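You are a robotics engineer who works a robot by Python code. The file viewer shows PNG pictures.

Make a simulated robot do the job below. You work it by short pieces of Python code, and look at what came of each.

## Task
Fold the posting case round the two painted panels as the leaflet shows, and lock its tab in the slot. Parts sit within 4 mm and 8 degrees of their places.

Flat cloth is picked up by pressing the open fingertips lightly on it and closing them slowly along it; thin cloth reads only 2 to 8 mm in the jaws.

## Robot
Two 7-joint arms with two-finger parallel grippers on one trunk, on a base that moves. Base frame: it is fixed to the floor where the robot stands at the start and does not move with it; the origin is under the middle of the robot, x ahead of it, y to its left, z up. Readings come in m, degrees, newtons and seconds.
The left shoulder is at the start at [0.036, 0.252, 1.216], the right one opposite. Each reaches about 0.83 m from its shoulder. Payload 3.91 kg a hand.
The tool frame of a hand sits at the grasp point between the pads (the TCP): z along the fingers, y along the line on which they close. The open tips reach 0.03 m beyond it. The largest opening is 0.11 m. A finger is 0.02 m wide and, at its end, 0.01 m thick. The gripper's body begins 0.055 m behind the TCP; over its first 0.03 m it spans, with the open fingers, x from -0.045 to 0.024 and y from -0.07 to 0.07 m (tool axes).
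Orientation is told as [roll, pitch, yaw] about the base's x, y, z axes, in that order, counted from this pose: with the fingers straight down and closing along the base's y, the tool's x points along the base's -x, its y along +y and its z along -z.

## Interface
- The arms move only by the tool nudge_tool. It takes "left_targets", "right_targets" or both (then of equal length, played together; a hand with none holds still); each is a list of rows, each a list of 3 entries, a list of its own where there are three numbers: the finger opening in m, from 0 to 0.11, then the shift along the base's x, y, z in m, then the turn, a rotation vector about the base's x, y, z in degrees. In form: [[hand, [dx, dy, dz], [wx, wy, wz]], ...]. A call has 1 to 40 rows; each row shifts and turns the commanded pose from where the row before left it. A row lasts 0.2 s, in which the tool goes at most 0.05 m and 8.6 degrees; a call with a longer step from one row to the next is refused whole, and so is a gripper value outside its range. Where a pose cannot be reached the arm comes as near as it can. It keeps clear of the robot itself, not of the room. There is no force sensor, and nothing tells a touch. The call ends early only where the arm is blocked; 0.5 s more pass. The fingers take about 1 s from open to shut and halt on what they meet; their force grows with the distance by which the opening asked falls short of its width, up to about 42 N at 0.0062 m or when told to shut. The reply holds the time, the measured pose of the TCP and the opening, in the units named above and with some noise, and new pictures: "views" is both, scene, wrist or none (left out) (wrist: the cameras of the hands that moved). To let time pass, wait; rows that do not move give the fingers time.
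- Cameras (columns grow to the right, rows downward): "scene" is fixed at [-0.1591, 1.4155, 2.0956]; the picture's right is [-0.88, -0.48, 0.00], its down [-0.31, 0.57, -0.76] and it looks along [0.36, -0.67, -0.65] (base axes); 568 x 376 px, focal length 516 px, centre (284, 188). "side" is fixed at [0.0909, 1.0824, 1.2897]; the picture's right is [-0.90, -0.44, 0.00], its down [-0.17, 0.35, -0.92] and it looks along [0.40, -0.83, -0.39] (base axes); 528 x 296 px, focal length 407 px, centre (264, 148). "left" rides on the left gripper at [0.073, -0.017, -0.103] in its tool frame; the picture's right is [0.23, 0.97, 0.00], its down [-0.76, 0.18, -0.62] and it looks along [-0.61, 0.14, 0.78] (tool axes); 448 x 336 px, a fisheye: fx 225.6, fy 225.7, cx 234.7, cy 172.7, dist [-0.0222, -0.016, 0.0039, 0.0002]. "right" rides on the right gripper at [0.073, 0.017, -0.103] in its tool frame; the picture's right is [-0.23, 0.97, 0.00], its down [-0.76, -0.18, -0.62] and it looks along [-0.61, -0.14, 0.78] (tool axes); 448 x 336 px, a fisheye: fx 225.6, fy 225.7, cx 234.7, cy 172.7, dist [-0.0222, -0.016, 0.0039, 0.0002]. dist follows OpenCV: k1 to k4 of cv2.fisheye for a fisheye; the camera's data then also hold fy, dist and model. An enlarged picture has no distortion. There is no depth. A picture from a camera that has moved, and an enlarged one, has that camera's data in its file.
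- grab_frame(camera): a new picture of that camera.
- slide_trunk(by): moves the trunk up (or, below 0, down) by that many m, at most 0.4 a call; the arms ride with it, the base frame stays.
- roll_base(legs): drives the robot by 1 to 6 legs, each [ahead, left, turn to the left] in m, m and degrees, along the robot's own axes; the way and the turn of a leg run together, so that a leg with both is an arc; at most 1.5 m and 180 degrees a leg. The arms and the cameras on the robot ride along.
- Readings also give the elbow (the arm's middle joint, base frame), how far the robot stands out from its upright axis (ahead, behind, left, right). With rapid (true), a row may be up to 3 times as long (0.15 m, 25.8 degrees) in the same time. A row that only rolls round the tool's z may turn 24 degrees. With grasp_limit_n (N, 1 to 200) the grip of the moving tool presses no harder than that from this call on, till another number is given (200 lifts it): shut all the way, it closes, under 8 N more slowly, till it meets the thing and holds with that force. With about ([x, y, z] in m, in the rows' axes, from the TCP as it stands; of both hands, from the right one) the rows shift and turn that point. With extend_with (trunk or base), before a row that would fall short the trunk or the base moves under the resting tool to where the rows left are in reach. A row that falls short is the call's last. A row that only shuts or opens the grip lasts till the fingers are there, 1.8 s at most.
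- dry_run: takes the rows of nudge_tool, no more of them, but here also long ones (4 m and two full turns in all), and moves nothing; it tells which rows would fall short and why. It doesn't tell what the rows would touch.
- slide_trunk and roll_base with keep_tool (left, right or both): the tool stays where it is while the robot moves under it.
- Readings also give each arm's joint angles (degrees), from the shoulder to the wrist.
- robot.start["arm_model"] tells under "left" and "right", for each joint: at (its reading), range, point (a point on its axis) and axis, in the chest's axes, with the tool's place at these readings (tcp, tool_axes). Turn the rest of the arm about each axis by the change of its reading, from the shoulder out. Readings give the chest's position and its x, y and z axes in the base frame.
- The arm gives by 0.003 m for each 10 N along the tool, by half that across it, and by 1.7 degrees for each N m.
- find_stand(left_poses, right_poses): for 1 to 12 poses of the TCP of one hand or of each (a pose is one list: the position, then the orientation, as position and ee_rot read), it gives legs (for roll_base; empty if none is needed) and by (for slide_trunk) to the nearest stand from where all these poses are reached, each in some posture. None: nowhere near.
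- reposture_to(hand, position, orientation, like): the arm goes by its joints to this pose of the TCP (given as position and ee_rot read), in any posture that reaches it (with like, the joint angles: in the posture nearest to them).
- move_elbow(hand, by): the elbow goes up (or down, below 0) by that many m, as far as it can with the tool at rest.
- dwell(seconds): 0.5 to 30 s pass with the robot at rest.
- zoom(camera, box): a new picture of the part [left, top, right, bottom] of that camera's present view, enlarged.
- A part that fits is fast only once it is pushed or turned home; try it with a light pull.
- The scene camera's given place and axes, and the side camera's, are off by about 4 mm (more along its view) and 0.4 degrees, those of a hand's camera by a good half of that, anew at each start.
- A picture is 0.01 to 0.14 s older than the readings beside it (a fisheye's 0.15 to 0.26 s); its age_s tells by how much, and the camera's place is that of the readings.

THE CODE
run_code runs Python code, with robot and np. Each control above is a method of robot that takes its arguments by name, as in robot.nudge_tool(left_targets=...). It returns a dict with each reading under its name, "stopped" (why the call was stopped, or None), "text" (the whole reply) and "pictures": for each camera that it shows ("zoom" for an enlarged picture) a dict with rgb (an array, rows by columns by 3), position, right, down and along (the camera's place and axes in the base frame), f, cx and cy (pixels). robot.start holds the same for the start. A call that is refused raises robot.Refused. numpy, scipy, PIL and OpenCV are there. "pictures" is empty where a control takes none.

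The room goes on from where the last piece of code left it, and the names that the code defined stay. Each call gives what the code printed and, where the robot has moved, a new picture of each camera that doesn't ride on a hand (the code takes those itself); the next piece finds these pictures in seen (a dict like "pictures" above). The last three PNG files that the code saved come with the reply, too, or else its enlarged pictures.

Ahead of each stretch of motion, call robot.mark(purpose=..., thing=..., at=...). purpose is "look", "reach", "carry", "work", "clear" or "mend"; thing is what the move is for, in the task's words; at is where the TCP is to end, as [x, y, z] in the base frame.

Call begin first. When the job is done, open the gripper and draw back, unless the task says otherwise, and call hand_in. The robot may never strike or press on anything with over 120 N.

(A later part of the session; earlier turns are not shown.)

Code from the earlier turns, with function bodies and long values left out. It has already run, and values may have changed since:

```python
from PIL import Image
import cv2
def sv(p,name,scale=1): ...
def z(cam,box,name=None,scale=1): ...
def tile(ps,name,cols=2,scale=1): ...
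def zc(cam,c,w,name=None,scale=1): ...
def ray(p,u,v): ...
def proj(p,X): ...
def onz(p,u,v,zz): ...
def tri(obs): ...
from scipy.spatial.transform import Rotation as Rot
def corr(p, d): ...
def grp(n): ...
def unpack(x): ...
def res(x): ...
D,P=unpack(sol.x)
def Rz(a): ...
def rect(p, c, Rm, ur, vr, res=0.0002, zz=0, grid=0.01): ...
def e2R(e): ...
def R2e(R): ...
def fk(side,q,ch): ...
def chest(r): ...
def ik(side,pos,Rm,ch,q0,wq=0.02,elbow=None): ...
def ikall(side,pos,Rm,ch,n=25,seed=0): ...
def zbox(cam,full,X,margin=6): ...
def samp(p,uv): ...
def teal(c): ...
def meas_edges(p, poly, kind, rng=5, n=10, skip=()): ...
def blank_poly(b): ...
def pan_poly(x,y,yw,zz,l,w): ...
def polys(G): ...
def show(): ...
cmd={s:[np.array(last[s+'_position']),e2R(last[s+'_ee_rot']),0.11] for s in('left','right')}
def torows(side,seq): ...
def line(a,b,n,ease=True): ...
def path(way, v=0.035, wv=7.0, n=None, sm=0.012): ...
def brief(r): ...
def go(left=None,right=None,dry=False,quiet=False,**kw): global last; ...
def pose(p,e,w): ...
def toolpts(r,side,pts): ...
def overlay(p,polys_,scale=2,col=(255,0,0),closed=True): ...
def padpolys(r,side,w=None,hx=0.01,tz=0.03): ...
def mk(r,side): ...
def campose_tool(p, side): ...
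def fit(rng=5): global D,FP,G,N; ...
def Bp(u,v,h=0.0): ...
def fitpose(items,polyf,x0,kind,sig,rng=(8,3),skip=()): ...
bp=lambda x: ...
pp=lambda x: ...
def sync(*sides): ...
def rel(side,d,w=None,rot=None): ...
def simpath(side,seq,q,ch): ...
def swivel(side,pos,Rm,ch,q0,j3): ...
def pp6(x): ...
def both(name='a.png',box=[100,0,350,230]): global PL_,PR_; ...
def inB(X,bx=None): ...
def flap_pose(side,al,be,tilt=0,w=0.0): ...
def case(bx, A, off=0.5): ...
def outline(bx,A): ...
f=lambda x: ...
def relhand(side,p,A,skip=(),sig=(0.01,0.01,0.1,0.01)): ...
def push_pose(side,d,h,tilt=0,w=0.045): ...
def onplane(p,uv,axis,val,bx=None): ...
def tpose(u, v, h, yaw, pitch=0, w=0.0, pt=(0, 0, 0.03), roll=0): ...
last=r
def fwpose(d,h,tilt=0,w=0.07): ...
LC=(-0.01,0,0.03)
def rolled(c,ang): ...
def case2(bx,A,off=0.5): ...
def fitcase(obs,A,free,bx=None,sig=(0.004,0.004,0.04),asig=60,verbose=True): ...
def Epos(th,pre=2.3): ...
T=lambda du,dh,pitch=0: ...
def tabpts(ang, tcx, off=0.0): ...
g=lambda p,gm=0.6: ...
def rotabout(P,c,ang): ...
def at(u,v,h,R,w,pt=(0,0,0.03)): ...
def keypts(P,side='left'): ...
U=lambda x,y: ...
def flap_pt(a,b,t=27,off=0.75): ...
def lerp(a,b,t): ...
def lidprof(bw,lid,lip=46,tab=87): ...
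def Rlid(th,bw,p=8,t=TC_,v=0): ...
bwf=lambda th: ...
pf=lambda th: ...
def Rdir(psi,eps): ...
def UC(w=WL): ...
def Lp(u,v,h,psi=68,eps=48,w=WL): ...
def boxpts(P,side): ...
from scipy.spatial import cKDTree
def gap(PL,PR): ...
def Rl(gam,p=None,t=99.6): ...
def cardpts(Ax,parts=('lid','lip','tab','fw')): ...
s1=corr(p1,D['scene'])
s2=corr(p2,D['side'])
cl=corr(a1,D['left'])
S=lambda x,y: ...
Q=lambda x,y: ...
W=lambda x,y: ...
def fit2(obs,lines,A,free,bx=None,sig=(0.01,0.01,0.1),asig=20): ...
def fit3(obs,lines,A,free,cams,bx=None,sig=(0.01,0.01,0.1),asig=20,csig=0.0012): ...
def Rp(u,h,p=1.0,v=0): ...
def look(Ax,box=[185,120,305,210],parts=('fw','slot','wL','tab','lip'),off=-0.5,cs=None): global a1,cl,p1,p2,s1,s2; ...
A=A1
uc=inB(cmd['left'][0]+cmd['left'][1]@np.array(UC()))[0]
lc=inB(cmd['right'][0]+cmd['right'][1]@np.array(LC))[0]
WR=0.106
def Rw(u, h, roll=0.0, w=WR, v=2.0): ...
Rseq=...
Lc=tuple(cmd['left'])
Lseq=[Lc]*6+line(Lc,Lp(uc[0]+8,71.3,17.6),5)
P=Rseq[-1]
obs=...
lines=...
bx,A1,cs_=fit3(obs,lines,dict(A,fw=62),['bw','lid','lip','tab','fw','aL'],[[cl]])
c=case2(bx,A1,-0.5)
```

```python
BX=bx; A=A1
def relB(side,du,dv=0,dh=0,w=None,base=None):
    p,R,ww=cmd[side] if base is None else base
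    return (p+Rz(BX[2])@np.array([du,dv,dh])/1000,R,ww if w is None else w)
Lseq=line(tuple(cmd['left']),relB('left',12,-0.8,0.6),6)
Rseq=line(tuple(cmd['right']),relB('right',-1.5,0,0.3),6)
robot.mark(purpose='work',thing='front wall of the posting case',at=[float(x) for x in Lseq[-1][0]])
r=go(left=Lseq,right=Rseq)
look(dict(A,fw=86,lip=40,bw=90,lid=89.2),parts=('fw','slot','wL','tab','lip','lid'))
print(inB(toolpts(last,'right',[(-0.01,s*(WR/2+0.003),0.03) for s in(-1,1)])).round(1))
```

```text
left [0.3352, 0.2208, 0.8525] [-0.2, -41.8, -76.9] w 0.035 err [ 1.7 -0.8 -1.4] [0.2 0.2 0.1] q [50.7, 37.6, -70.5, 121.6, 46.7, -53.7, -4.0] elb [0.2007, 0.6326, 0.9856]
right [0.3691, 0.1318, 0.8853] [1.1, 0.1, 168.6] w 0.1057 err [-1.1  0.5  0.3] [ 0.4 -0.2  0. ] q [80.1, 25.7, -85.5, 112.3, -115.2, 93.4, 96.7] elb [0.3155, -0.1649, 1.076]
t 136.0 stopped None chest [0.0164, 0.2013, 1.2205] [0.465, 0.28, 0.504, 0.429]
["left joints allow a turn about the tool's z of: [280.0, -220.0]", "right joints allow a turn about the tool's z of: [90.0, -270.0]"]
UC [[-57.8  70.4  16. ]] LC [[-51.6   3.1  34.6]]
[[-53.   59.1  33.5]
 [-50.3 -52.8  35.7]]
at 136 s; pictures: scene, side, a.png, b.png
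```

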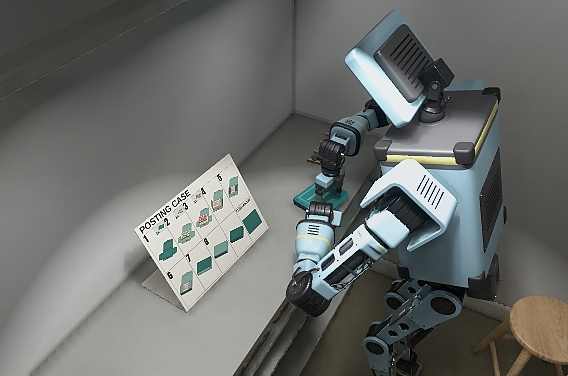

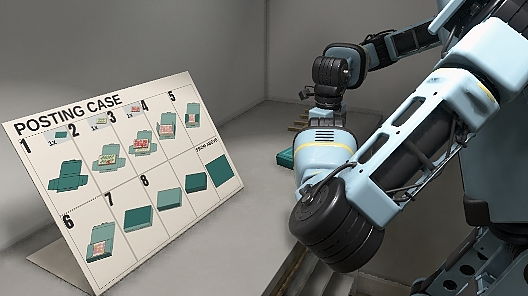

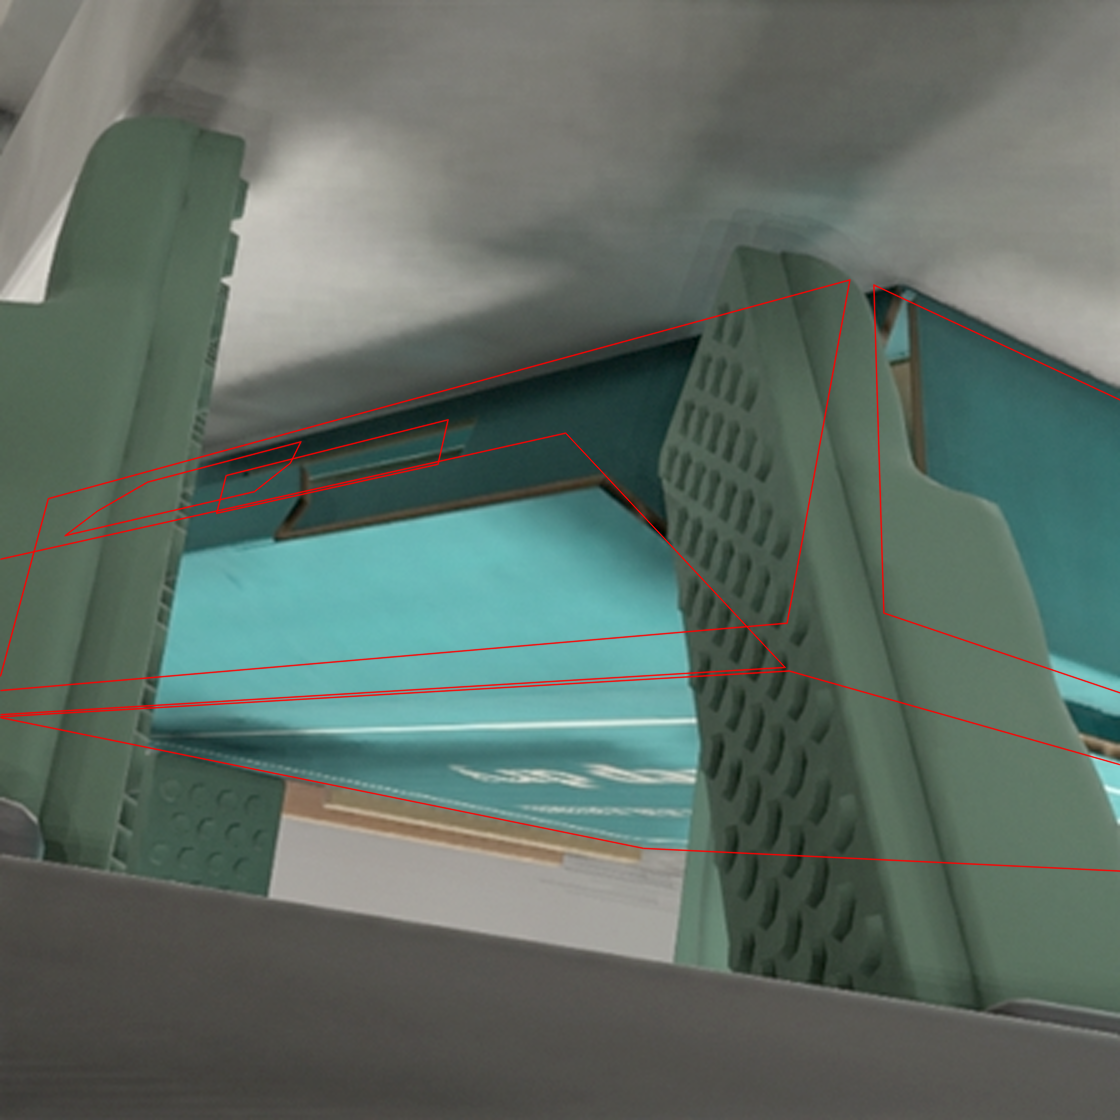

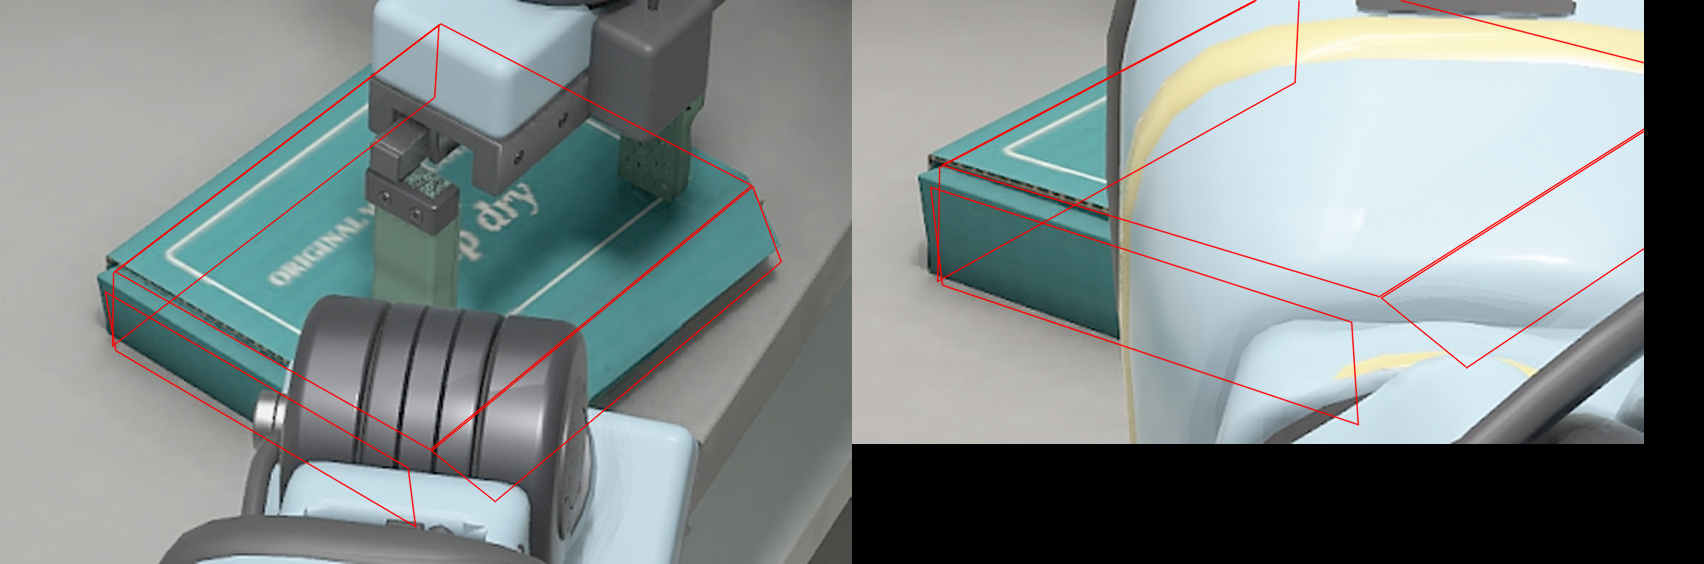

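```python
obs=[(s1,'lid',3,S(107,259),-0.5),(s1,'lip',1,S(778,243),-0.5),(s1,'fw',1,S(761,203),0),(s1,'wL',2,S(97,279),-0.5),(s1,'wL',3,S(108,335),-0.5),(s1,'lid',1,S(747,174),-0.5),
(s2,'lid',3,Q(929,155),-0.5),(s2,'bw',3,Q(928,271),-0.5),(s2,'wL',2,Q(919,175),-0.5),
(cl,'fw',3,W(899,287),-0.5),(cl,'slot',3,W(476,418),-0.5),(cl,'slot',2,W(463,452),-0.5),(cl,'lip',2,W(598,487),-0.5),(cl,'tab',3,W(300,467),-0.5),(cl,'tab',4,W(299,500),-0.5),(cl,'tab',5,W(276,537),-0.5)]
lines=[(cl,'wL',0,1,W(928,473),-0.5),(s2,'lid',3,2,Q(1106,214),-0.5),(cl,'lip',1,2,W(185,551),-0.5),(cl,'fw',0,3,W(697,338),-0.5),(cl,'fw',0,3,W(210,456),-0.5),(cl,'wL',1,2,W(1100,674),-0.5),(cl,'lid',2,3,W(1100,755),-0.5),(cl,'lip',2,3,W(664,536),-0.5)]
bx,A1,cs_=fit3(obs,lines,dict(A,fw=77,lip=30),['bw','lid','lip','tab','fw','aL'],[[cl]])
print('UC',inB(toolpts(last,'left',[UC()]),bx),'R tips',inB(toolpts(last,'right',[(-0.01,s*(WR/2+0.003),0.03) for s in(-1,1)]),bx).round(1)); print(np.round(lidprof(A1['bw'],A1['lid'],A1['lip'],A1['tab'])[0],1))
c=case2(bx,A1,-0.5); Image.fromarray(overlay(dict(cl,position=cl['position']+cs_),[c[k] for k in('fw','slot','wL','tab','lip','lid')],2.5)).save('a.png')
PR_=z('right',[90,0,390,230]); b2=zc('scene',[340,193],22)
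tile([overlay(corr(dict(PR_,rgb=g(PR_,0.8)),D['right']),[c['lid'],c['lip'],c['fw']],2),cv2.resize(g(b2),None,fx=1.5,fy=1.5)],'b.png',2,1)
```

```text
[0.4127 0.1158] -13.83 {'bw': (89.0, 0.7), 'lid': (89.8, 0.8), 'lip': (29.6, 1.2), 'tab': (90.3, 2.3), 'fw': (72.4, 1.5), 'aL': (79.1, 0.8)} cam [-0.9 -1.1  1.6] res [-0.3 -0.8  0.8  1.9  0.5 -0.6  0.1 -0.6 -0.1  0.7 -1.2  1.1 -0.2 -0.3 -0.7 -0.2 -0.2  0.4 -0.2 -0.3  0.9 -0.8 -0.8  0.9 -0.1  0.4  1.1 -0.8  0.5
 -1.4 -1.4 -1.3 -0.   2.  -2.8  0.6 -0.8  0.1 -0.2 -1.1]
UC [[-63.5142  71.3184  16.0296]] R tips [[-58.5  60.1  33.5]
 [-53.7 -51.8  35.7]]
[[ 58.7   0.8]
 [ 59.2  30.2]
 [-60.1  32.7]
 [-80.3  21.8]
 [-75.5  13. ]]
at 136 s; pictures: a.png, b.png
```

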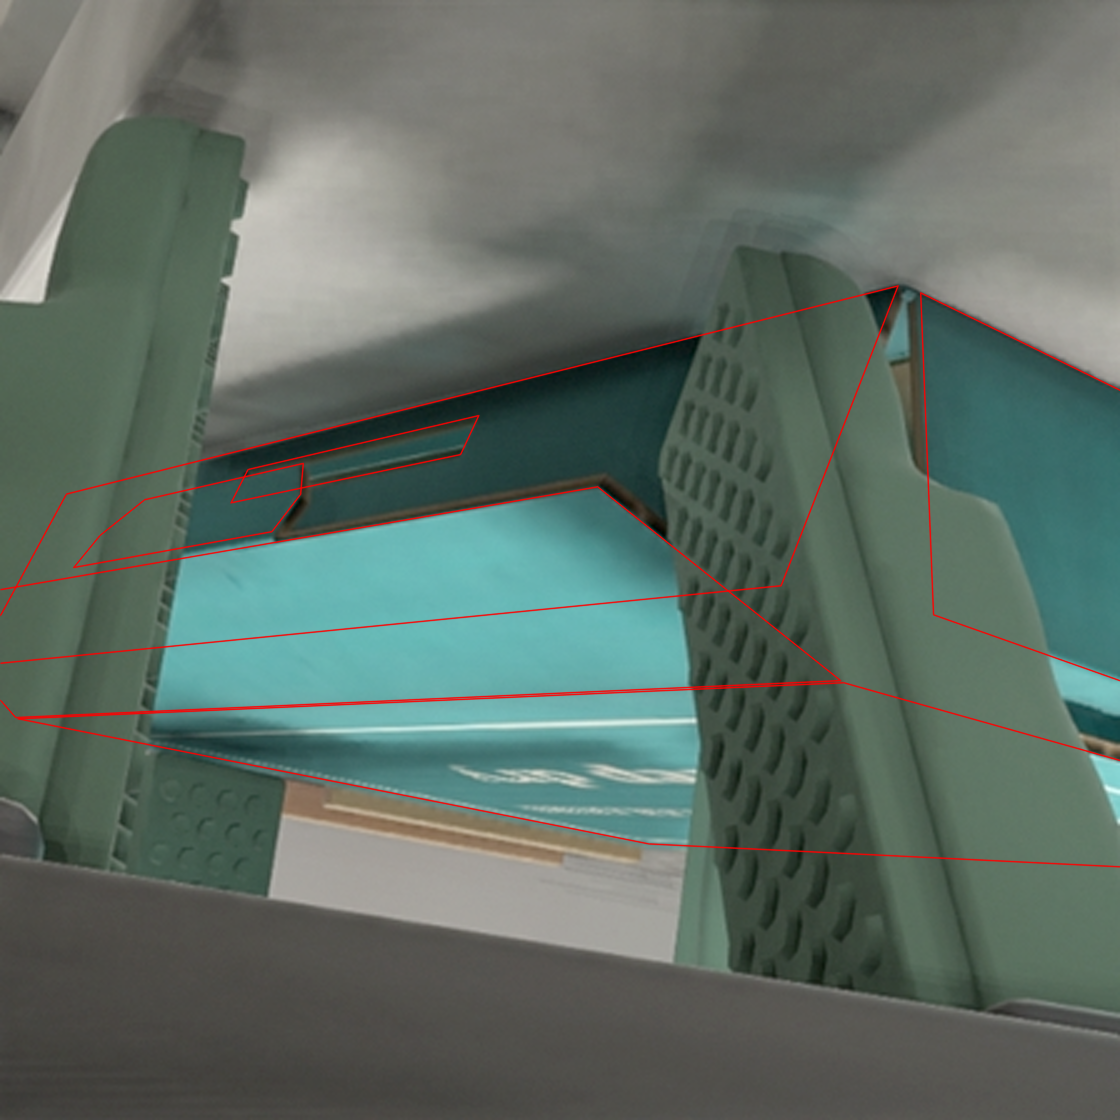

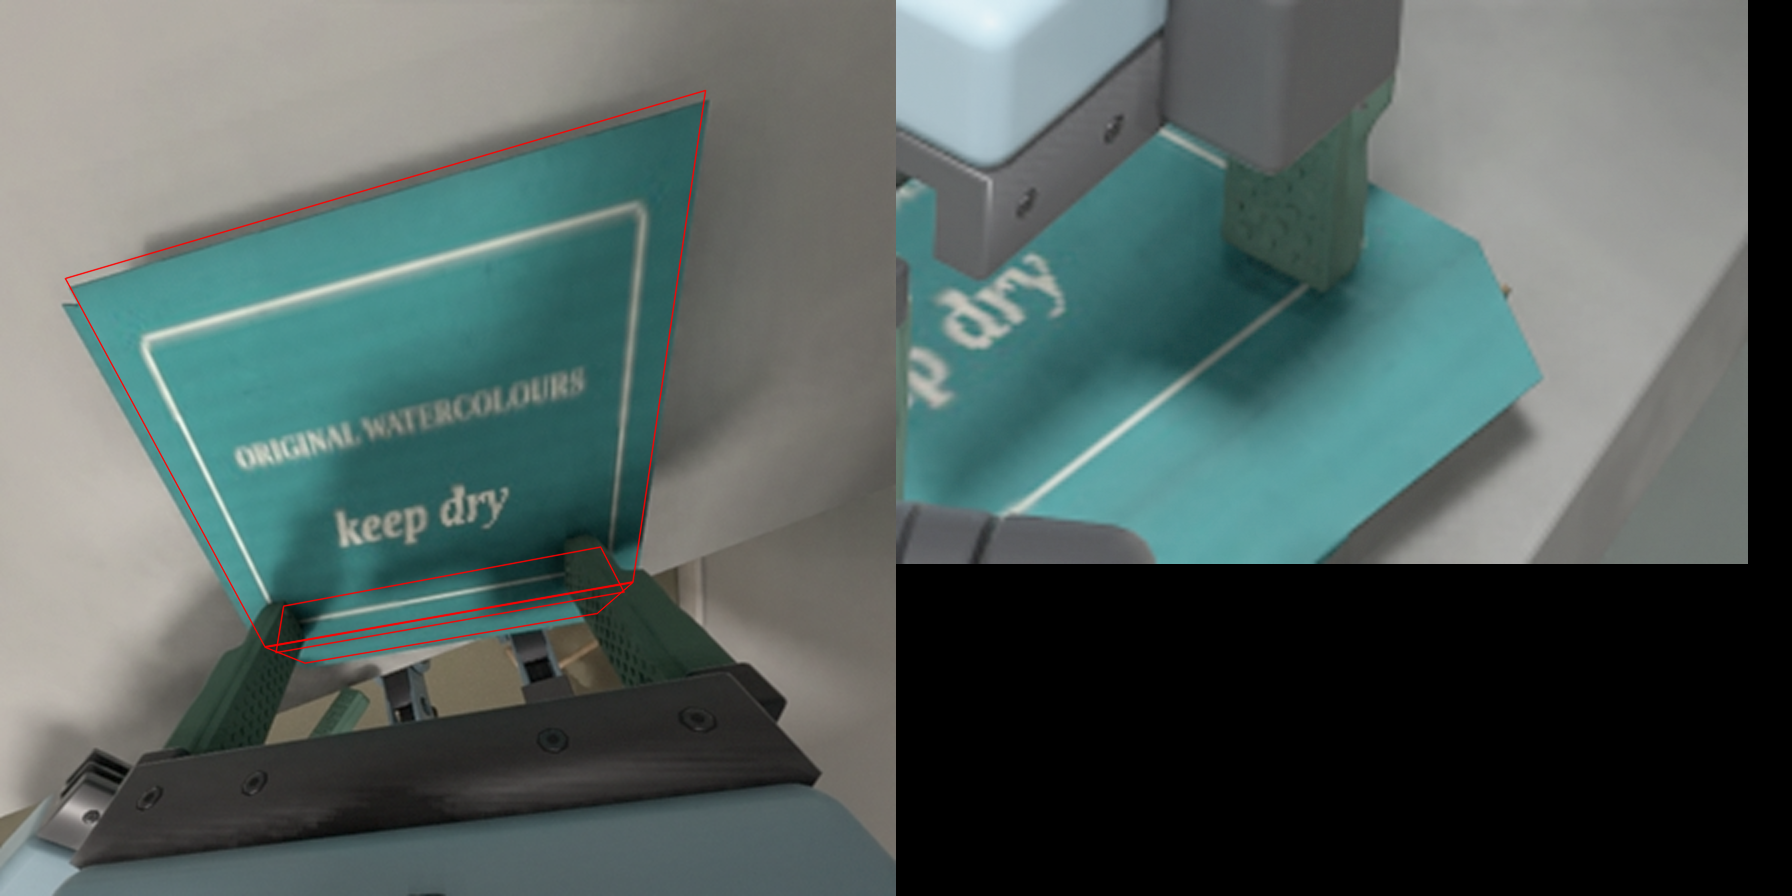

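```python
BX=bx; A=A1
W2=0.11
def F1(w=W2): return (0,-(w/2+0.002),0.03)
def F2(w=W2): return (0,(w/2),0.03)
def Rs(u,v,h,yaw,tilt,w=W2):
    # finger F1's tip at (u,v,h); tilt>0 lowers finger F2
    R=Rz(BX[2])@e2R([0,0,yaw])@Rot.from_euler('x',tilt,degrees=True).as_matrix()
    return at(u,v,h,R,w,F1(w))
def tips(P): return inB([P[0]+P[1]@np.array(q) for q in(F1(P[2]),F2(P[2]))]).round(1).tolist()
print(tips(cmd['right']), tips(Rs(-48,58,33,182.4,-1.5,WR)), tips(Rs(-52,42,33,270,7)))
def boxpts2(P,side):
    p,R,w=P; X=[boxpts(P,side)]
    for s in(-1,1):
        g_=np.array(np.meshgrid(np.linspace(-0.016,0.016,4),s*np.linspace(w/2,w/2+0.03,4),np.linspace(-0.075,-0.04,5))).reshape(3,-1).T
        X.append(p+g_@R.T)
    return np.concatenate(X)
def gap(PL,PR): return cKDTree(boxpts2(PL,'left')).query(boxpts2(PR,'right'))[0].min()*1000
for v in(30,40,50,58):
    PRr=Rs(-52,v,33,270,7)
    print(v,'wall',round(gap(Lp(-59.5,71,17),PRr)),'lip',[(vv,round(gap(Lp(-61,vv,16),PRr))) for vv in(35,45,55,62)],'psi50,eps42',[(vv,round(gap(Lp(-61,vv,17,50,42),PRr))) for vv in(35,45,55,62)])
```

```text
[[-47.3, 59.1, 32.8], [-42.8, -48.8, 35.7]] [[-48.0, 58.0, 33.0], [-43.5, -49.9, 35.8]] [[-52.0, 42.0, 33.0], [59.2, 42.0, 19.4]]
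30 wall 31 lip [(35, 8), (45, 15), (55, 20), (62, 25)] psi50,eps42 [(35, 8), (45, 14), (55, 18), (62, 22)]
40 wall 23 lip [(35, 1), (45, 8), (55, 15), (62, 18)] psi50,eps42 [(35, 6), (45, 8), (55, 14), (62, 16)]
50 wall 17 lip [(35, 2), (45, 1), (55, 8), (62, 14)] psi50,eps42 [(35, 6), (45, 6), (55, 8), (62, 14)]
58 wall 13 lip [(35, 3), (45, 4), (55, 3), (62, 7)] psi50,eps42 [(35, 6), (45, 6), (55, 6), (62, 7)]
at 136 s; pictures: none, as the robot has not moved
```

```python
n=12; Rseq=[]
for i in range(1,n+1):
    t=i/n; t=0.7*t+0.3*(0.5-0.5*np.cos(np.pi*t))
    Rseq.append(Rs(lerp(-47.3,-47.6,t),lerp(59.1,43,t),32.8,lerp(182.4,270,t),lerp(-1.5,-2,min(1,3*t)),W2))
print([round(gap(tuple(cmd['left']),P)) for P in Rseq]); print(tips(Rseq[-1]))
r=go(right=Rseq+line(Rseq[-1],Rs(-52,42,33,270,7),3),dry=True)
q=np.array(last['right_joint angles']); ch=chest(last)
for qq,e,el in simpath('right',Rseq,q,ch)[2::3]: print(np.round(qq),np.round(e,4),np.round(el[3],3),np.round(el[5],3))
print(np.round(fk('left',np.array(last['left_joint angles']),ch)[2],3))
```

```text
[13, 15, 17, 18, 19, 20, 19, 19, 19, 21, 22, 24]
[[-47.6, 43.0, 32.8], [64.3, 43.0, 36.7]]
dry 15 every row is in reach
[  83.   26.  -87.  109. -113.   91.   75.] 0.0091 [ 0.322 -0.17   1.09 ] [0.387 0.132 1.075]
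[  86.   25.  -90.  105. -112.   88.   49.] 0.0108 [ 0.33  -0.163  1.103] [0.405 0.135 1.075]
[  89.   22.  -92.  101. -110.   85.   23.] 0.0097 [ 0.338 -0.15   1.114] [0.419 0.146 1.075]
[  90.   20.  -94.   99. -109.   83.    4.] 0.0067 [ 0.344 -0.137  1.12 ] [0.425 0.157 1.075]
[[0.036 0.383 1.215]
 [0.036 0.453 1.215]
 [0.079 0.514 1.149]
 [0.199 0.634 0.986]
 [0.247 0.544 0.974]
 [0.305 0.344 0.994]
 [0.314 0.308 0.953]]
at 136 s; pictures: scene, side
```

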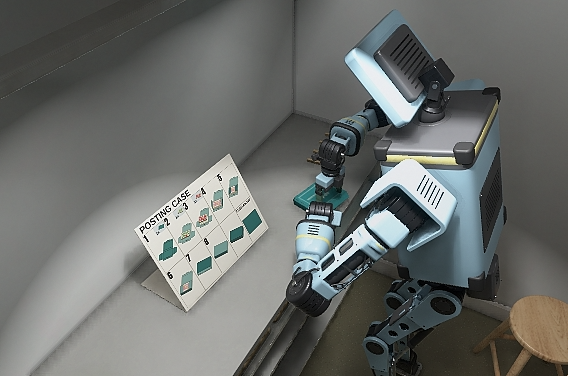

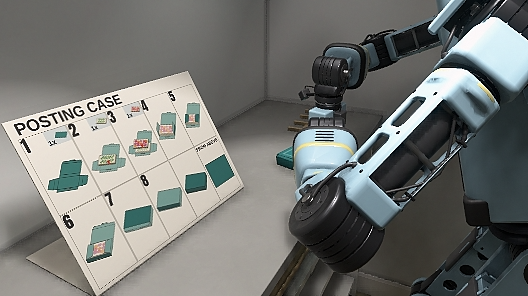

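```python
robot.mark(purpose='mend',thing='back wall of the posting case',at=[float(x) for x in Rseq[-1][0]])
r=go(right=Rseq)
look(A,parts=('fw','slot','wL','tab','lip','lid'))
PR_=z('right',[60,20,400,240]); c=case2(BX,A,-0.5)
Image.fromarray(overlay(corr(dict(PR_,rgb=g(PR_,0.8)),D['right']),[c['lid'],c['lip'],c['wL']],2.2)).save('c.png')
print(inB(toolpts(last,'right',[F1(),F2()])).round(1))
```

```text
left [0.335, 0.2207, 0.8525] [-0.2, -41.8, -76.9] w 0.0355 err [ 1.5 -0.9 -1.4] [0.2 0.2 0.1] q [50.7, 37.6, -70.5, 121.7, 46.7, -53.8, -4.0] elb [0.2007, 0.6326, 0.9856]
right [0.4315, 0.1567, 0.8842] [2.0, -0.4, -103.9] w 0.11 err [ 0.4  1.2 -1.3] [-0.4  0.1 -0.1] q [90.8, 19.8, -94.5, 98.6, -108.8, 83.1, 4.6] elb [0.346, -0.1384, 1.1226]
t 138.8 stopped None chest [0.0166, 0.2015, 1.2201] [0.501, 0.28, 0.504, 0.396]
["right joints allow a turn about the tool's z of: [190.0, -180.0]"]
UC [[-63.7  71.2  16. ]] LC [[ 9.5 34.  33.6]]
[[-47.5  44.1  31.5]
 [ 64.4  44.   35.4]]
at 139 s; pictures: scene, side, a.png, b.png, c.png
```

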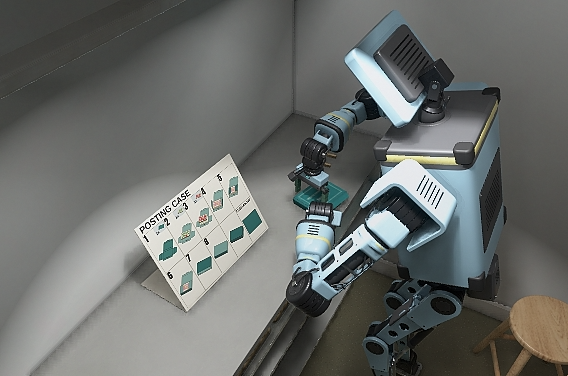

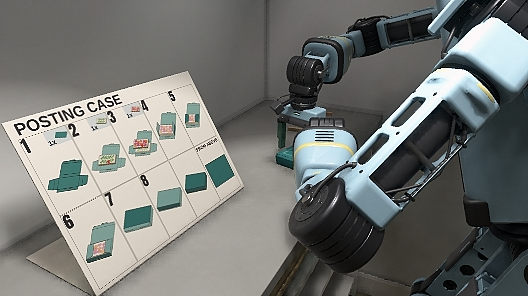

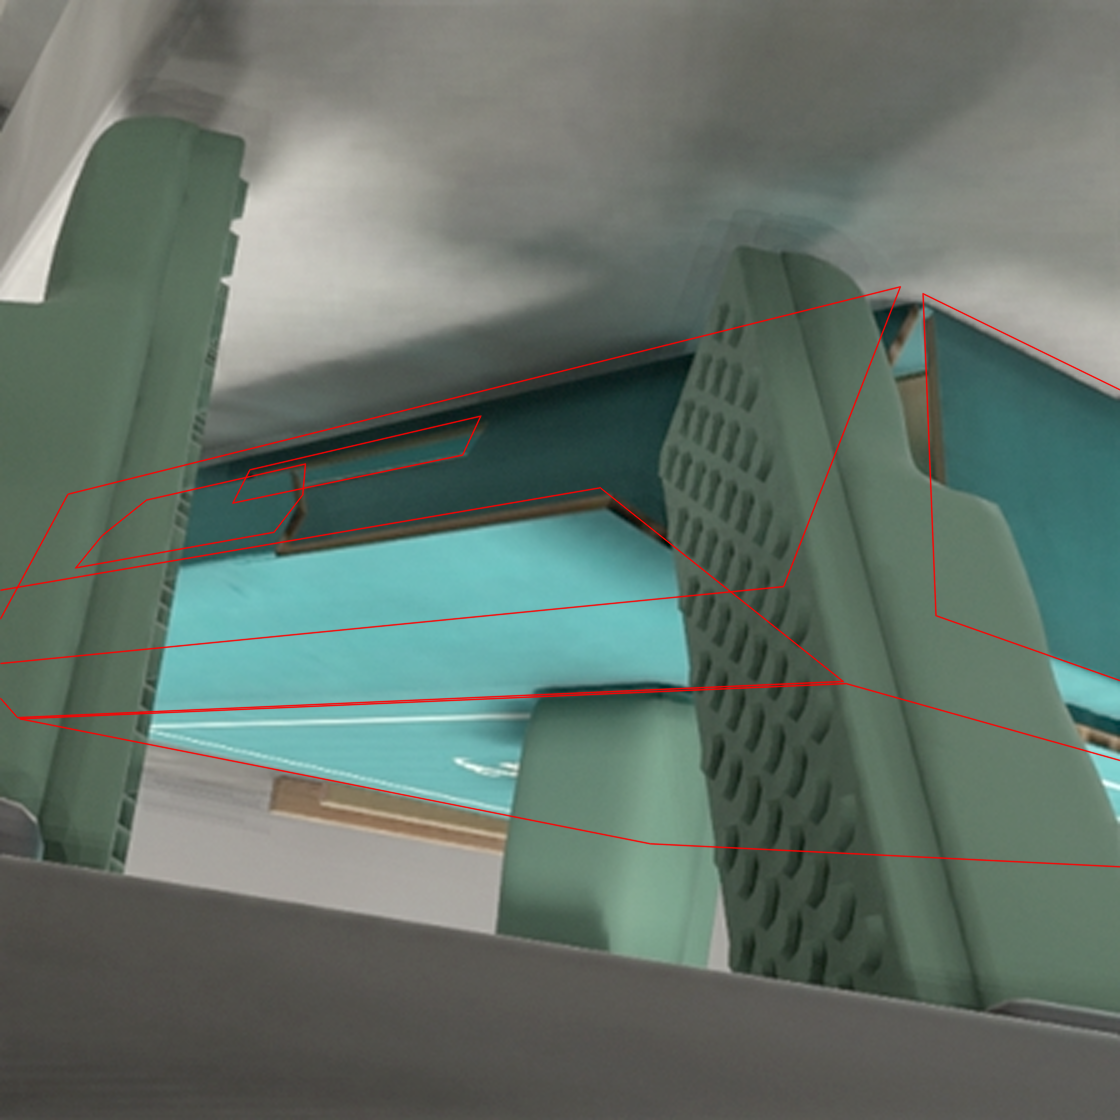

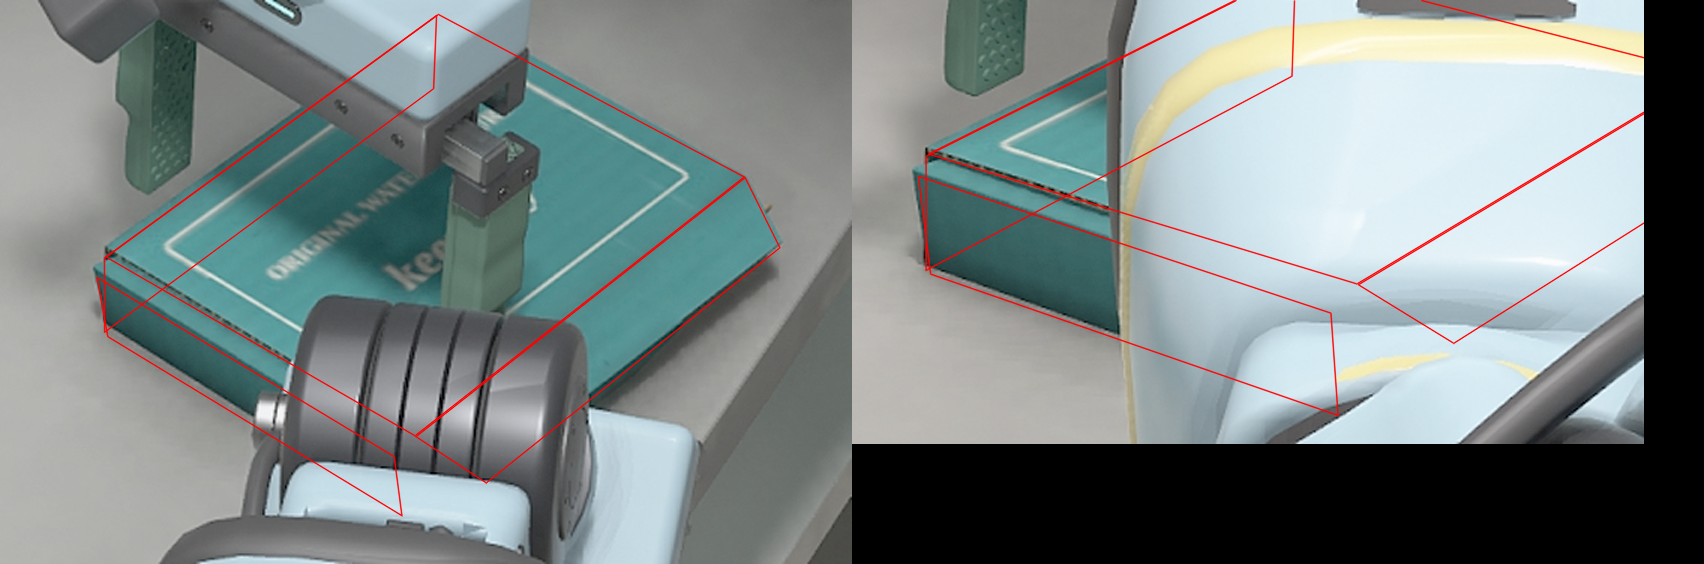

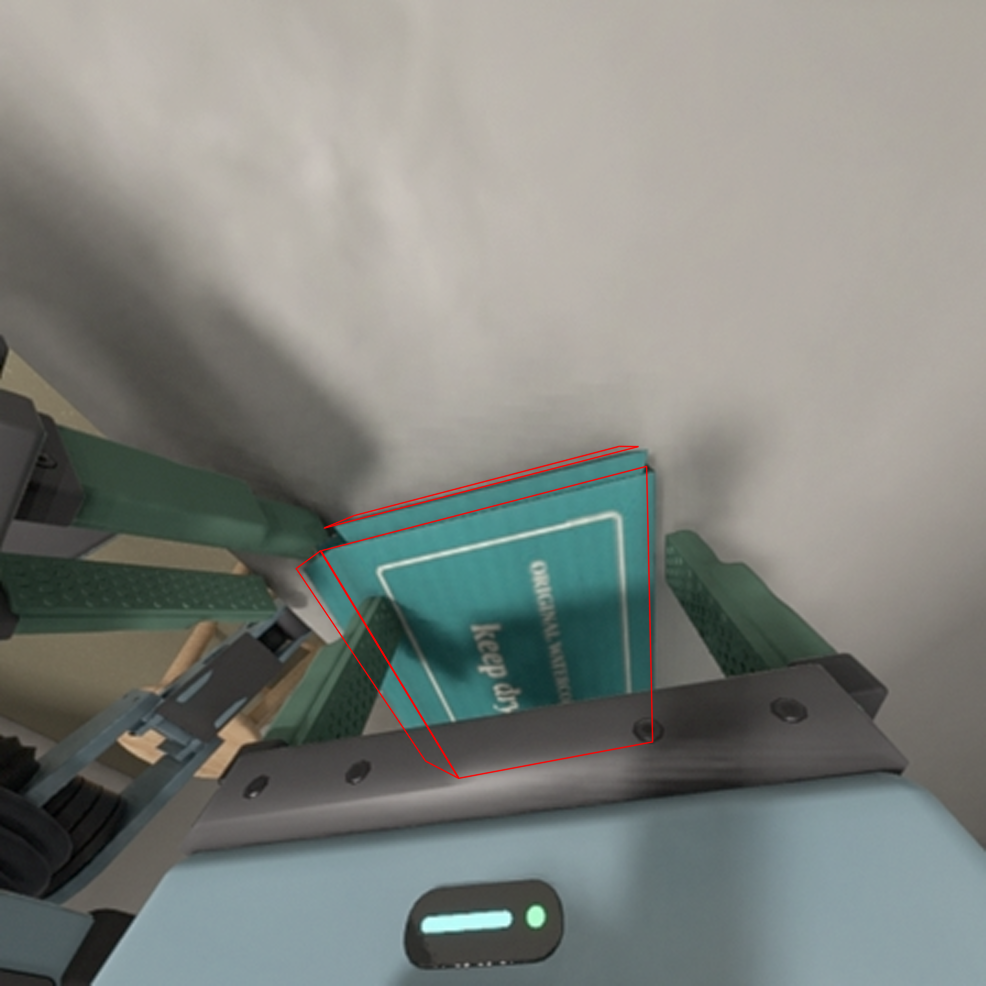

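```python
cr=corr(PR_,D['right']); V=lambda x,y:(x/2.2,y/2.2)
obs=[(s1,'lid',3,S(105,249),-0.5),(s1,'lip',1,S(783,241),-0.5),(s1,'fw',1,S(770,207),0),(s1,'wL',2,S(95,268),-0.5),(s1,'wL',3,S(107,325),-0.5),
(s2,'lid',3,Q(925,149),-0.5),(s2,'bw',3,Q(924,265),-0.5),(s2,'wL',2,Q(914,170),-0.5),
(cl,'fw',3,W(917,302),-0.5),(cl,'slot',3,W(477,427),-0.5),(cl,'slot',2,W(460,458),-0.5),(cl,'lip',2,W(607,507),-0.5),(cl,'tab',3,W(290,470),-0.5),(cl,'tab',4,W(295,507),-0.5),(cl,'tab',5,W(276,549),-0.5),
(cr,'lid',3,V(653,469),-0.5),(cr,'wL',2,V(647,449),-0.5),(cr,'wL',1,V(335,527),-0.5)]
lines=[(cl,'wL',0,1,W(944,484),-0.5),(cl,'fw',3,2,W(888,350),-0.5),(s2,'lid',3,2,Q(1106,209),-0.5),(cl,'lip',1,2,W(180,566),-0.5),(cl,'fw',0,3,W(692,354),-0.5),(cl,'fw',0,3,W(205,464),-0.5),(cl,'wL',1,2,W(1100,678),-0.5),(cl,'lid',2,3,W(1100,748),-0.5),(cr,'lid',3,0,V(654,690),-0.5)]
bx,A1,cs2=fit3(obs,lines,A,['bw','lid','lip','tab','fw','aL'],[[cl],[cr]]); cs_=cs2[:3]
print('UC',inB(toolpts(last,'left',[UC()]),bx),'R tips',inB(toolpts(last,'right',[F1(),F2()]),bx).round(1)); print(np.round(lidprof(A1['bw'],A1['lid'],A1['lip'],A1['tab'])[0],1))
BX=bx; A=A1; print(tips(cmd['right']), inB(cmd['left'][0]+cmd['left'][1]@np.array(UC())))
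```

```text
[0.4144 0.1134] -14.47 {'bw': (89.2, 0.5), 'lid': (90.5, 0.6), 'lip': (22.1, 1.2), 'tab': (88.8, 2.4), 'fw': (64.3, 1.4), 'aL': (78.7, 0.5)} cam [-0.1 -2.2  1.  -0.1 -0.4  1.5] res [-0.1 -0.2 -0.6  1.3  0.2  0.1 -0.1  0.5 -0.4  1.2  0.2 -0.5 -0.4 -0.6  0.1 -0.  -1.3 -0.   2.8 -1.5  0.9 -0.2 -0.9  0.   0.7 -0.6 -0.1 -0.9 -1.5
 -0.8  1.4  0.8 -0.8  0.5 -0.6 -1.  -0.3 -0.5  0.8 -1.9  0.3 -1.  -1.3 -0.5  0. ]
UC [[-66.6436  72.3757  16.0296]] R tips [[-50.1  45.5  31.5]
 [ 61.8  46.6  35.4]]
[[ 58.7   0.8]
 [ 59.1  30.2]
 [-60.2  30.9]
 [-81.5  22.3]
 [-78.   13. ]]
[[-50.2, 44.4, 32.8], [61.7, 45.6, 36.7]] [[-68.2505  72.817   17.6   ]]
at 139 s; pictures: none, as the robot has not moved
```

```python
Rseq=[Rs(-48.8,44.4,33.2,270,-0.5),Rs(-48.6,44.2,33.7,270,2.5),Rs(-48.8,44,34.1,270,5.5),Rs(-50,44,34.3,270,7),Rs(-51.2,44,34.3,270,7),Rs(-51.8,44,34.3,270,7)]
Lc=tuple(cmd['left'])
Lseq=[Lc]*5+line(Lc,relB('left',8.3,-0.8,0.3),5)
print([tips(P) for P in Rseq[::2]+Rseq[-1:]], gap(Lseq[-1],Rseq[-1]))
robot.mark(purpose='work',thing='front wall of the posting case',at=[float(x) for x in Lseq[-1][0]])
r=go(left=Lseq,right=Rseq)
look(dict(A,fw=88,lip=40,bw=90,lid=88.7),parts=('fw','slot','wL','tab','lip','lid'))
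PR_=z('right',[110,80,340,220]); c=case2(BX,dict(A,fw=88,lip=40,bw=90,lid=88.7),-0.5)
Image.fromarray(overlay(corr(dict(PR_,rgb=g(PR_,0.8)),D['right']),[c['lid'],c['lip'],c['wL']],2.2)).save('c.png')
print(inB(toolpts(last,'right',[F1(),F2()])).round(1))
```

```text
[[[-48.8, 44.4, 33.2], [63.2, 44.4, 34.2]], [[-48.8, 44.0, 34.1], [62.7, 44.0, 23.4]], [[-51.2, 44.0, 34.3], [60.0, 44.0, 20.7]], [[-51.8, 44.0, 34.3], [59.4, 44.0, 20.7]]] 21.34807482438006
left [0.342, 0.2172, 0.854] [-0.2, -41.8, -76.9] w 0.035 err [ 0.6 -1.6 -0.2] [0.2 0.2 0.1] q [51.6, 36.9, -70.3, 120.4, 47.9, -53.9, -4.6] elb [0.2064, 0.6292, 0.9873]
right [0.4329, 0.1539, 0.8781] [-7.1, 0.0, -104.5] w 0.1101 err [-0.6  0.   0.3] [ 0.   0.1 -0. ] q [88.9, 19.8, -91.8, 92.2, -100.4, 83.1, -2.6] elb [0.3429, -0.1331, 1.1112]
t 141.2 stopped None chest [0.0167, 0.2014, 1.22] [0.511, 0.28, 0.501, 0.398]
["left joints allow a turn about the tool's z of: [280.0, -220.0]", "right joints allow a turn about the tool's z of: [190.0, -170.0]"]
UC [[-59.   70.7  17.5]] LC [[ 4.1 33.9 27.6]]
[[-52.4  43.9  34.7]
 [ 58.7  43.8  20.8]]
at 141 s; pictures: scene, side, a.png, b.png, c.png
```

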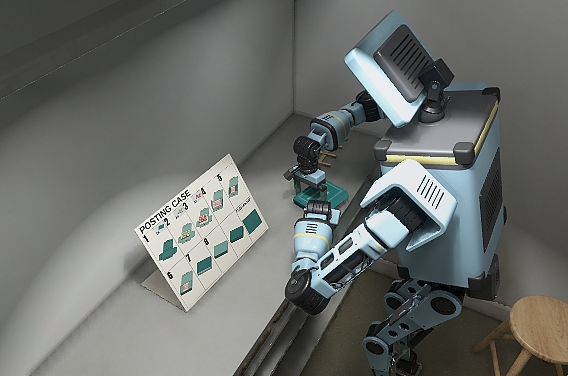

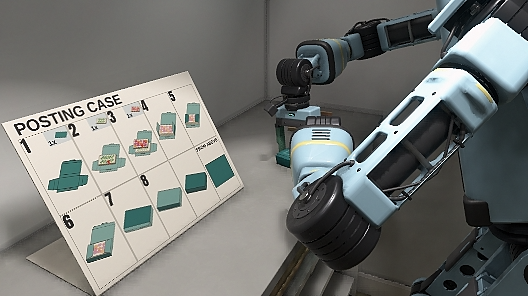

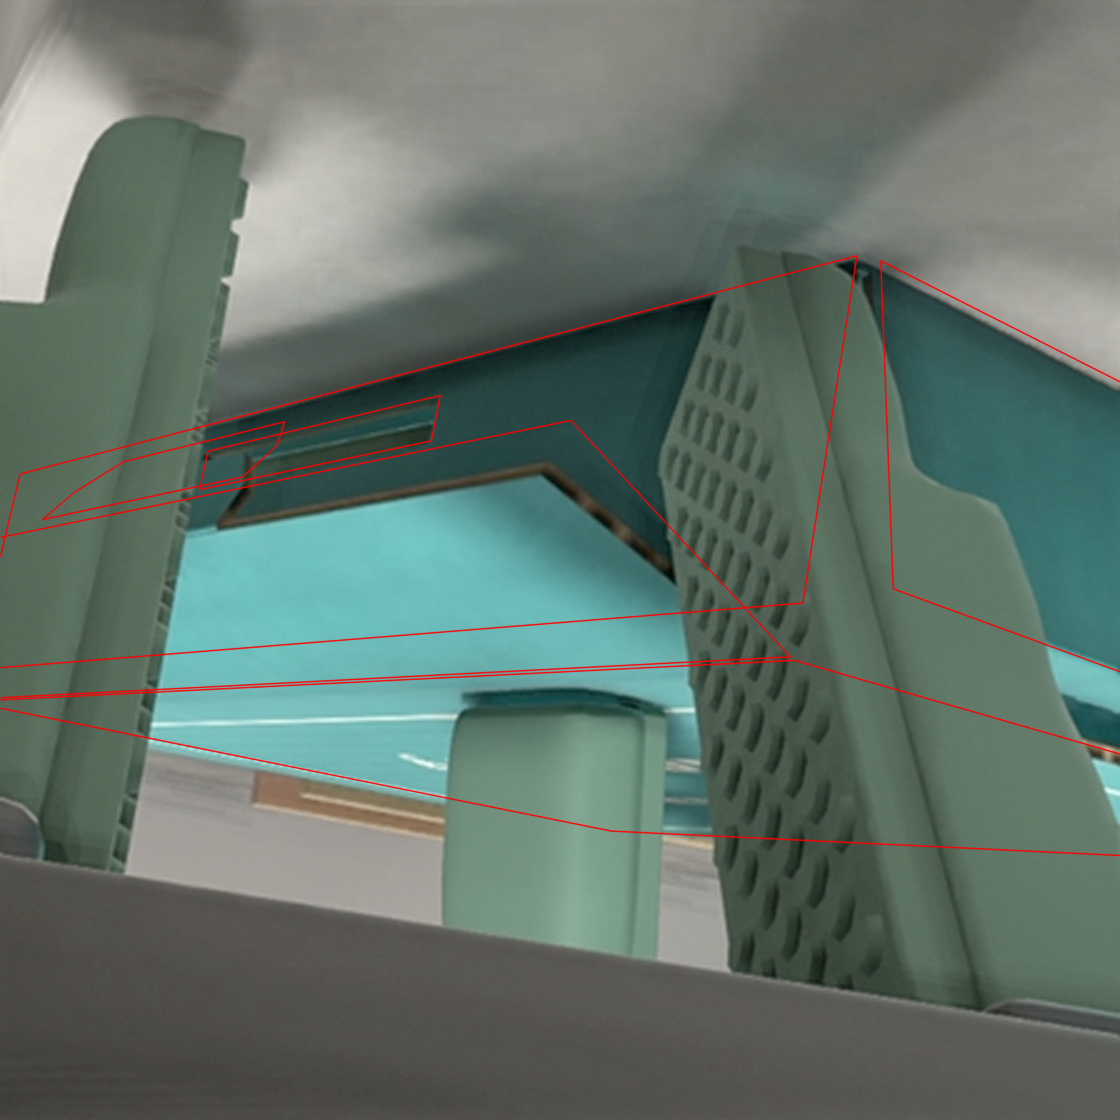

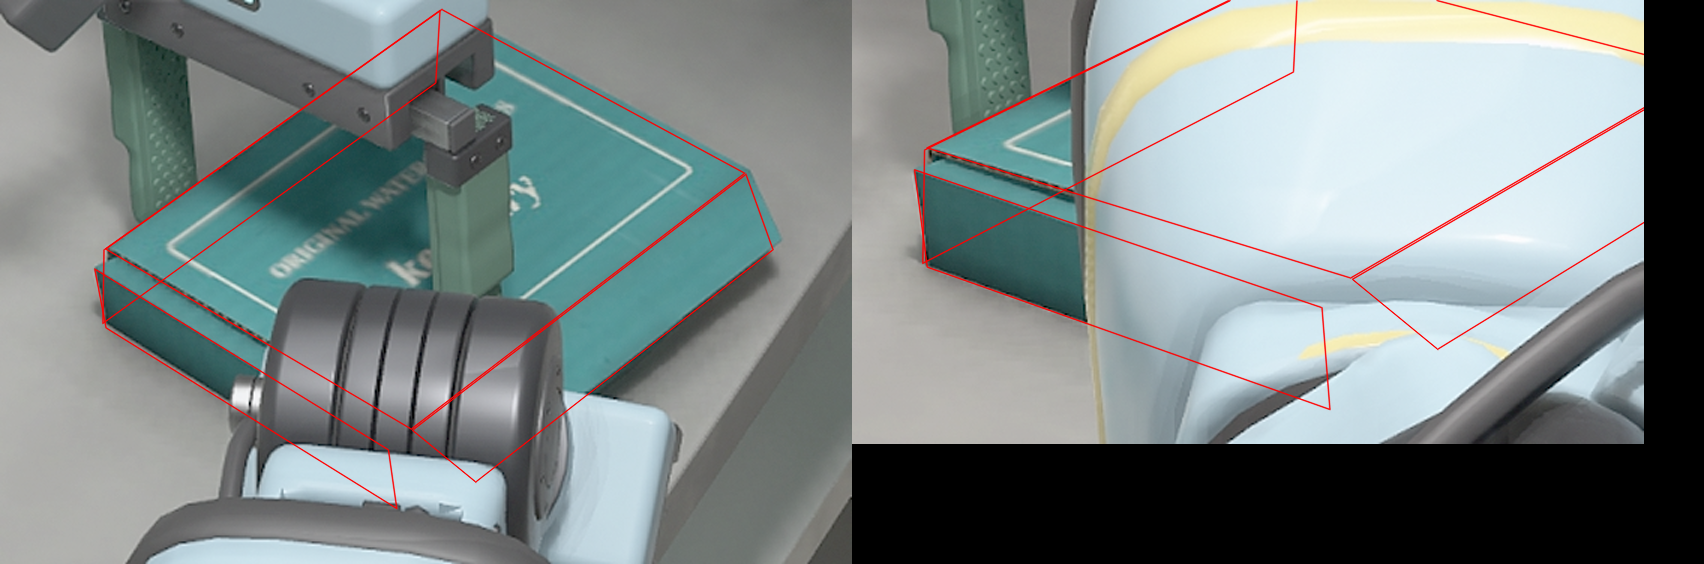

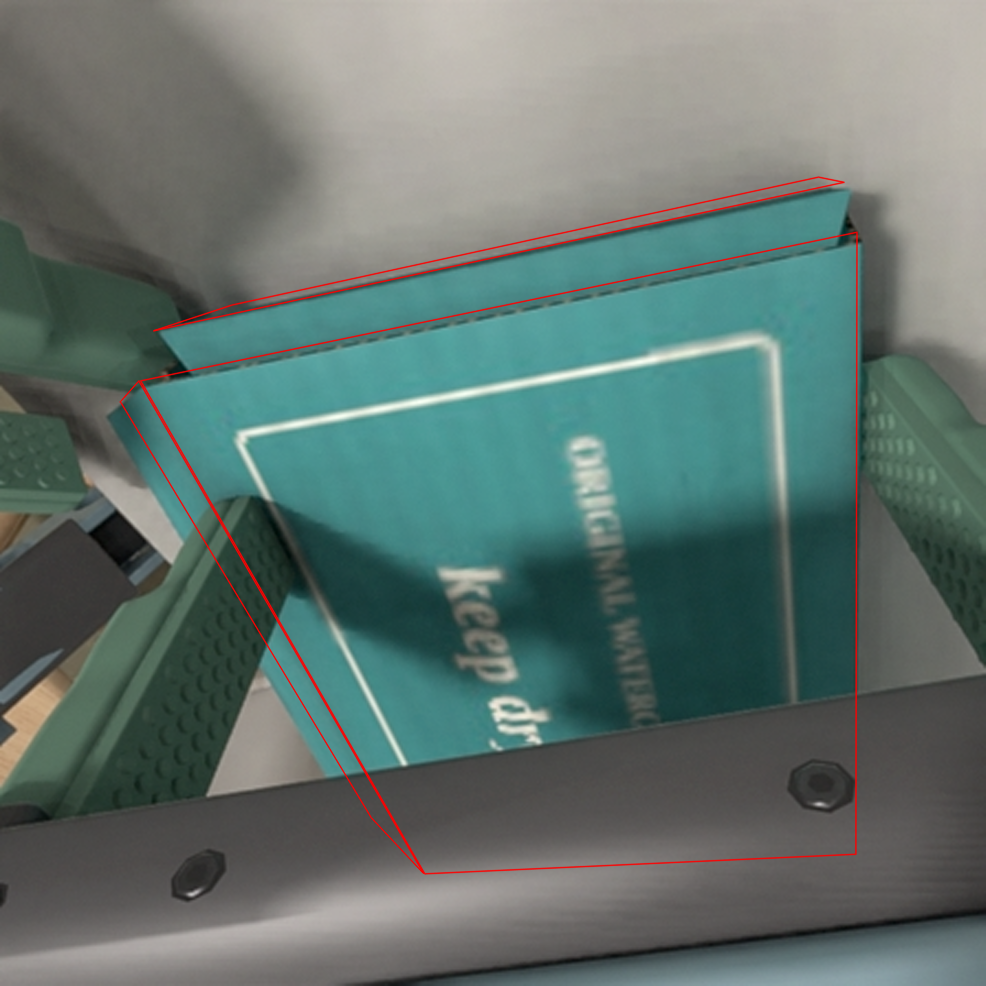

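```python
cr=corr(PR_,D['right'])
obs=[(s1,'lid',3,S(107,251),-0.5),(s1,'lip',1,S(782,239),-0.5),(s1,'lid',1,S(749,170),-0.5),(s1,'wL',2,S(96,269),-0.5),(s1,'wL',3,S(107,326),-0.5),
(s2,'lid',3,Q(929,150),-0.5),(s2,'bw',3,Q(925,265),-0.5),(s2,'wL',2,Q(915,171),-0.5),
(cl,'fw',3,W(855,261),-0.5),(cl,'slot',3,W(436,402),-0.5),(cl,'slot',2,W(431,440),-0.5),(cl,'lip',2,W(541,474),-0.5),(cl,'tab',3,W(244,453),-0.5),(cl,'tab',4,W(241,485),-0.5),(cl,'tab',5,W(219,522),-0.5),
(cr,'lid',3,V(859,240),-0.5),(cr,'wL',2,V(850,190),-0.5),(cr,'wL',1,V(160,331),-0.5),(cr,'lip',2,V(108,416),-0.5)]
lines=[(s2,'lid',3,2,Q(1072,193),-0.5),(cl,'lip',1,2,W(190,534),-0.5),(cl,'lip',2,3,W(672,581),-0.5),(cl,'fw',0,3,W(712,297),-0.5),(cl,'fw',0,3,W(205,430),-0.5),(cl,'wL',1,2,W(1100,664),-0.5),(cl,'lid',2,3,W(1100,762),-0.5),(cr,'lid',3,0,V(862,690),-0.5),(cr,'lip',1,2,V(326,775),-0.5)]
bx,A1,cs2=fit3(obs,lines,dict(A,fw=87,lip=33,lid=88),['bw','lid','lip','tab','fw','aL'],[[cl],[cr]]); cs_=cs2[:3]
print('UC',inB(toolpts(last,'left',[UC()]),bx),'R tips',inB(toolpts(last,'right',[F1(),F2()]),bx).round(1)); print(np.round(lidprof(A1['bw'],A1['lid'],A1['lip'],A1['tab'])[0],1))
b1=z('right',[105,115,175,170]); b2=z('left',[235,150,285,190])
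tile([g(b1),g(b2)],'a.png',2,1.8)
```

```text
[0.4139 0.1132] -14.62 {'bw': (90.0, 0.5), 'lid': (88.1, 0.5), 'lip': (30.8, 1.1), 'tab': (88.3, 2.3), 'fw': (86.9, 2.9), 'aL': (77.9, 0.5)} cam [-0.9 -1.   1.  -0.8  1.1  0.3] res [ 0.2 -1.  -0.2  1.2 -0.9  0.2 -0.2  0.2  0.3  0.6 -0.  -0.9 -0.1 -0.7  0.1 -0.2 -0.4  0.1  1.  -1.2 -0.5  1.  -0.1  0.7  0.8 -0.9  0.8 -0.8 -1.4
 -0.2  1.8  0.  -0.1 -1.2  0.2  0.9 -1.2  0.8  1.  -1.  -0.6 -0.3  0.8 -0.6  0.2 -2.1 -1.3]
UC [[-58.7749  70.8944  17.5296]] R tips [[-52.2  44.1  34.7]
 [ 59.   44.3  20.8]]
[[ 58.7   0.8]
 [ 58.7  30.2]
 [-60.5  34.2]
 [-80.7  23.1]
 [-76.1  14.2]]
at 141 s; pictures: a.png
```

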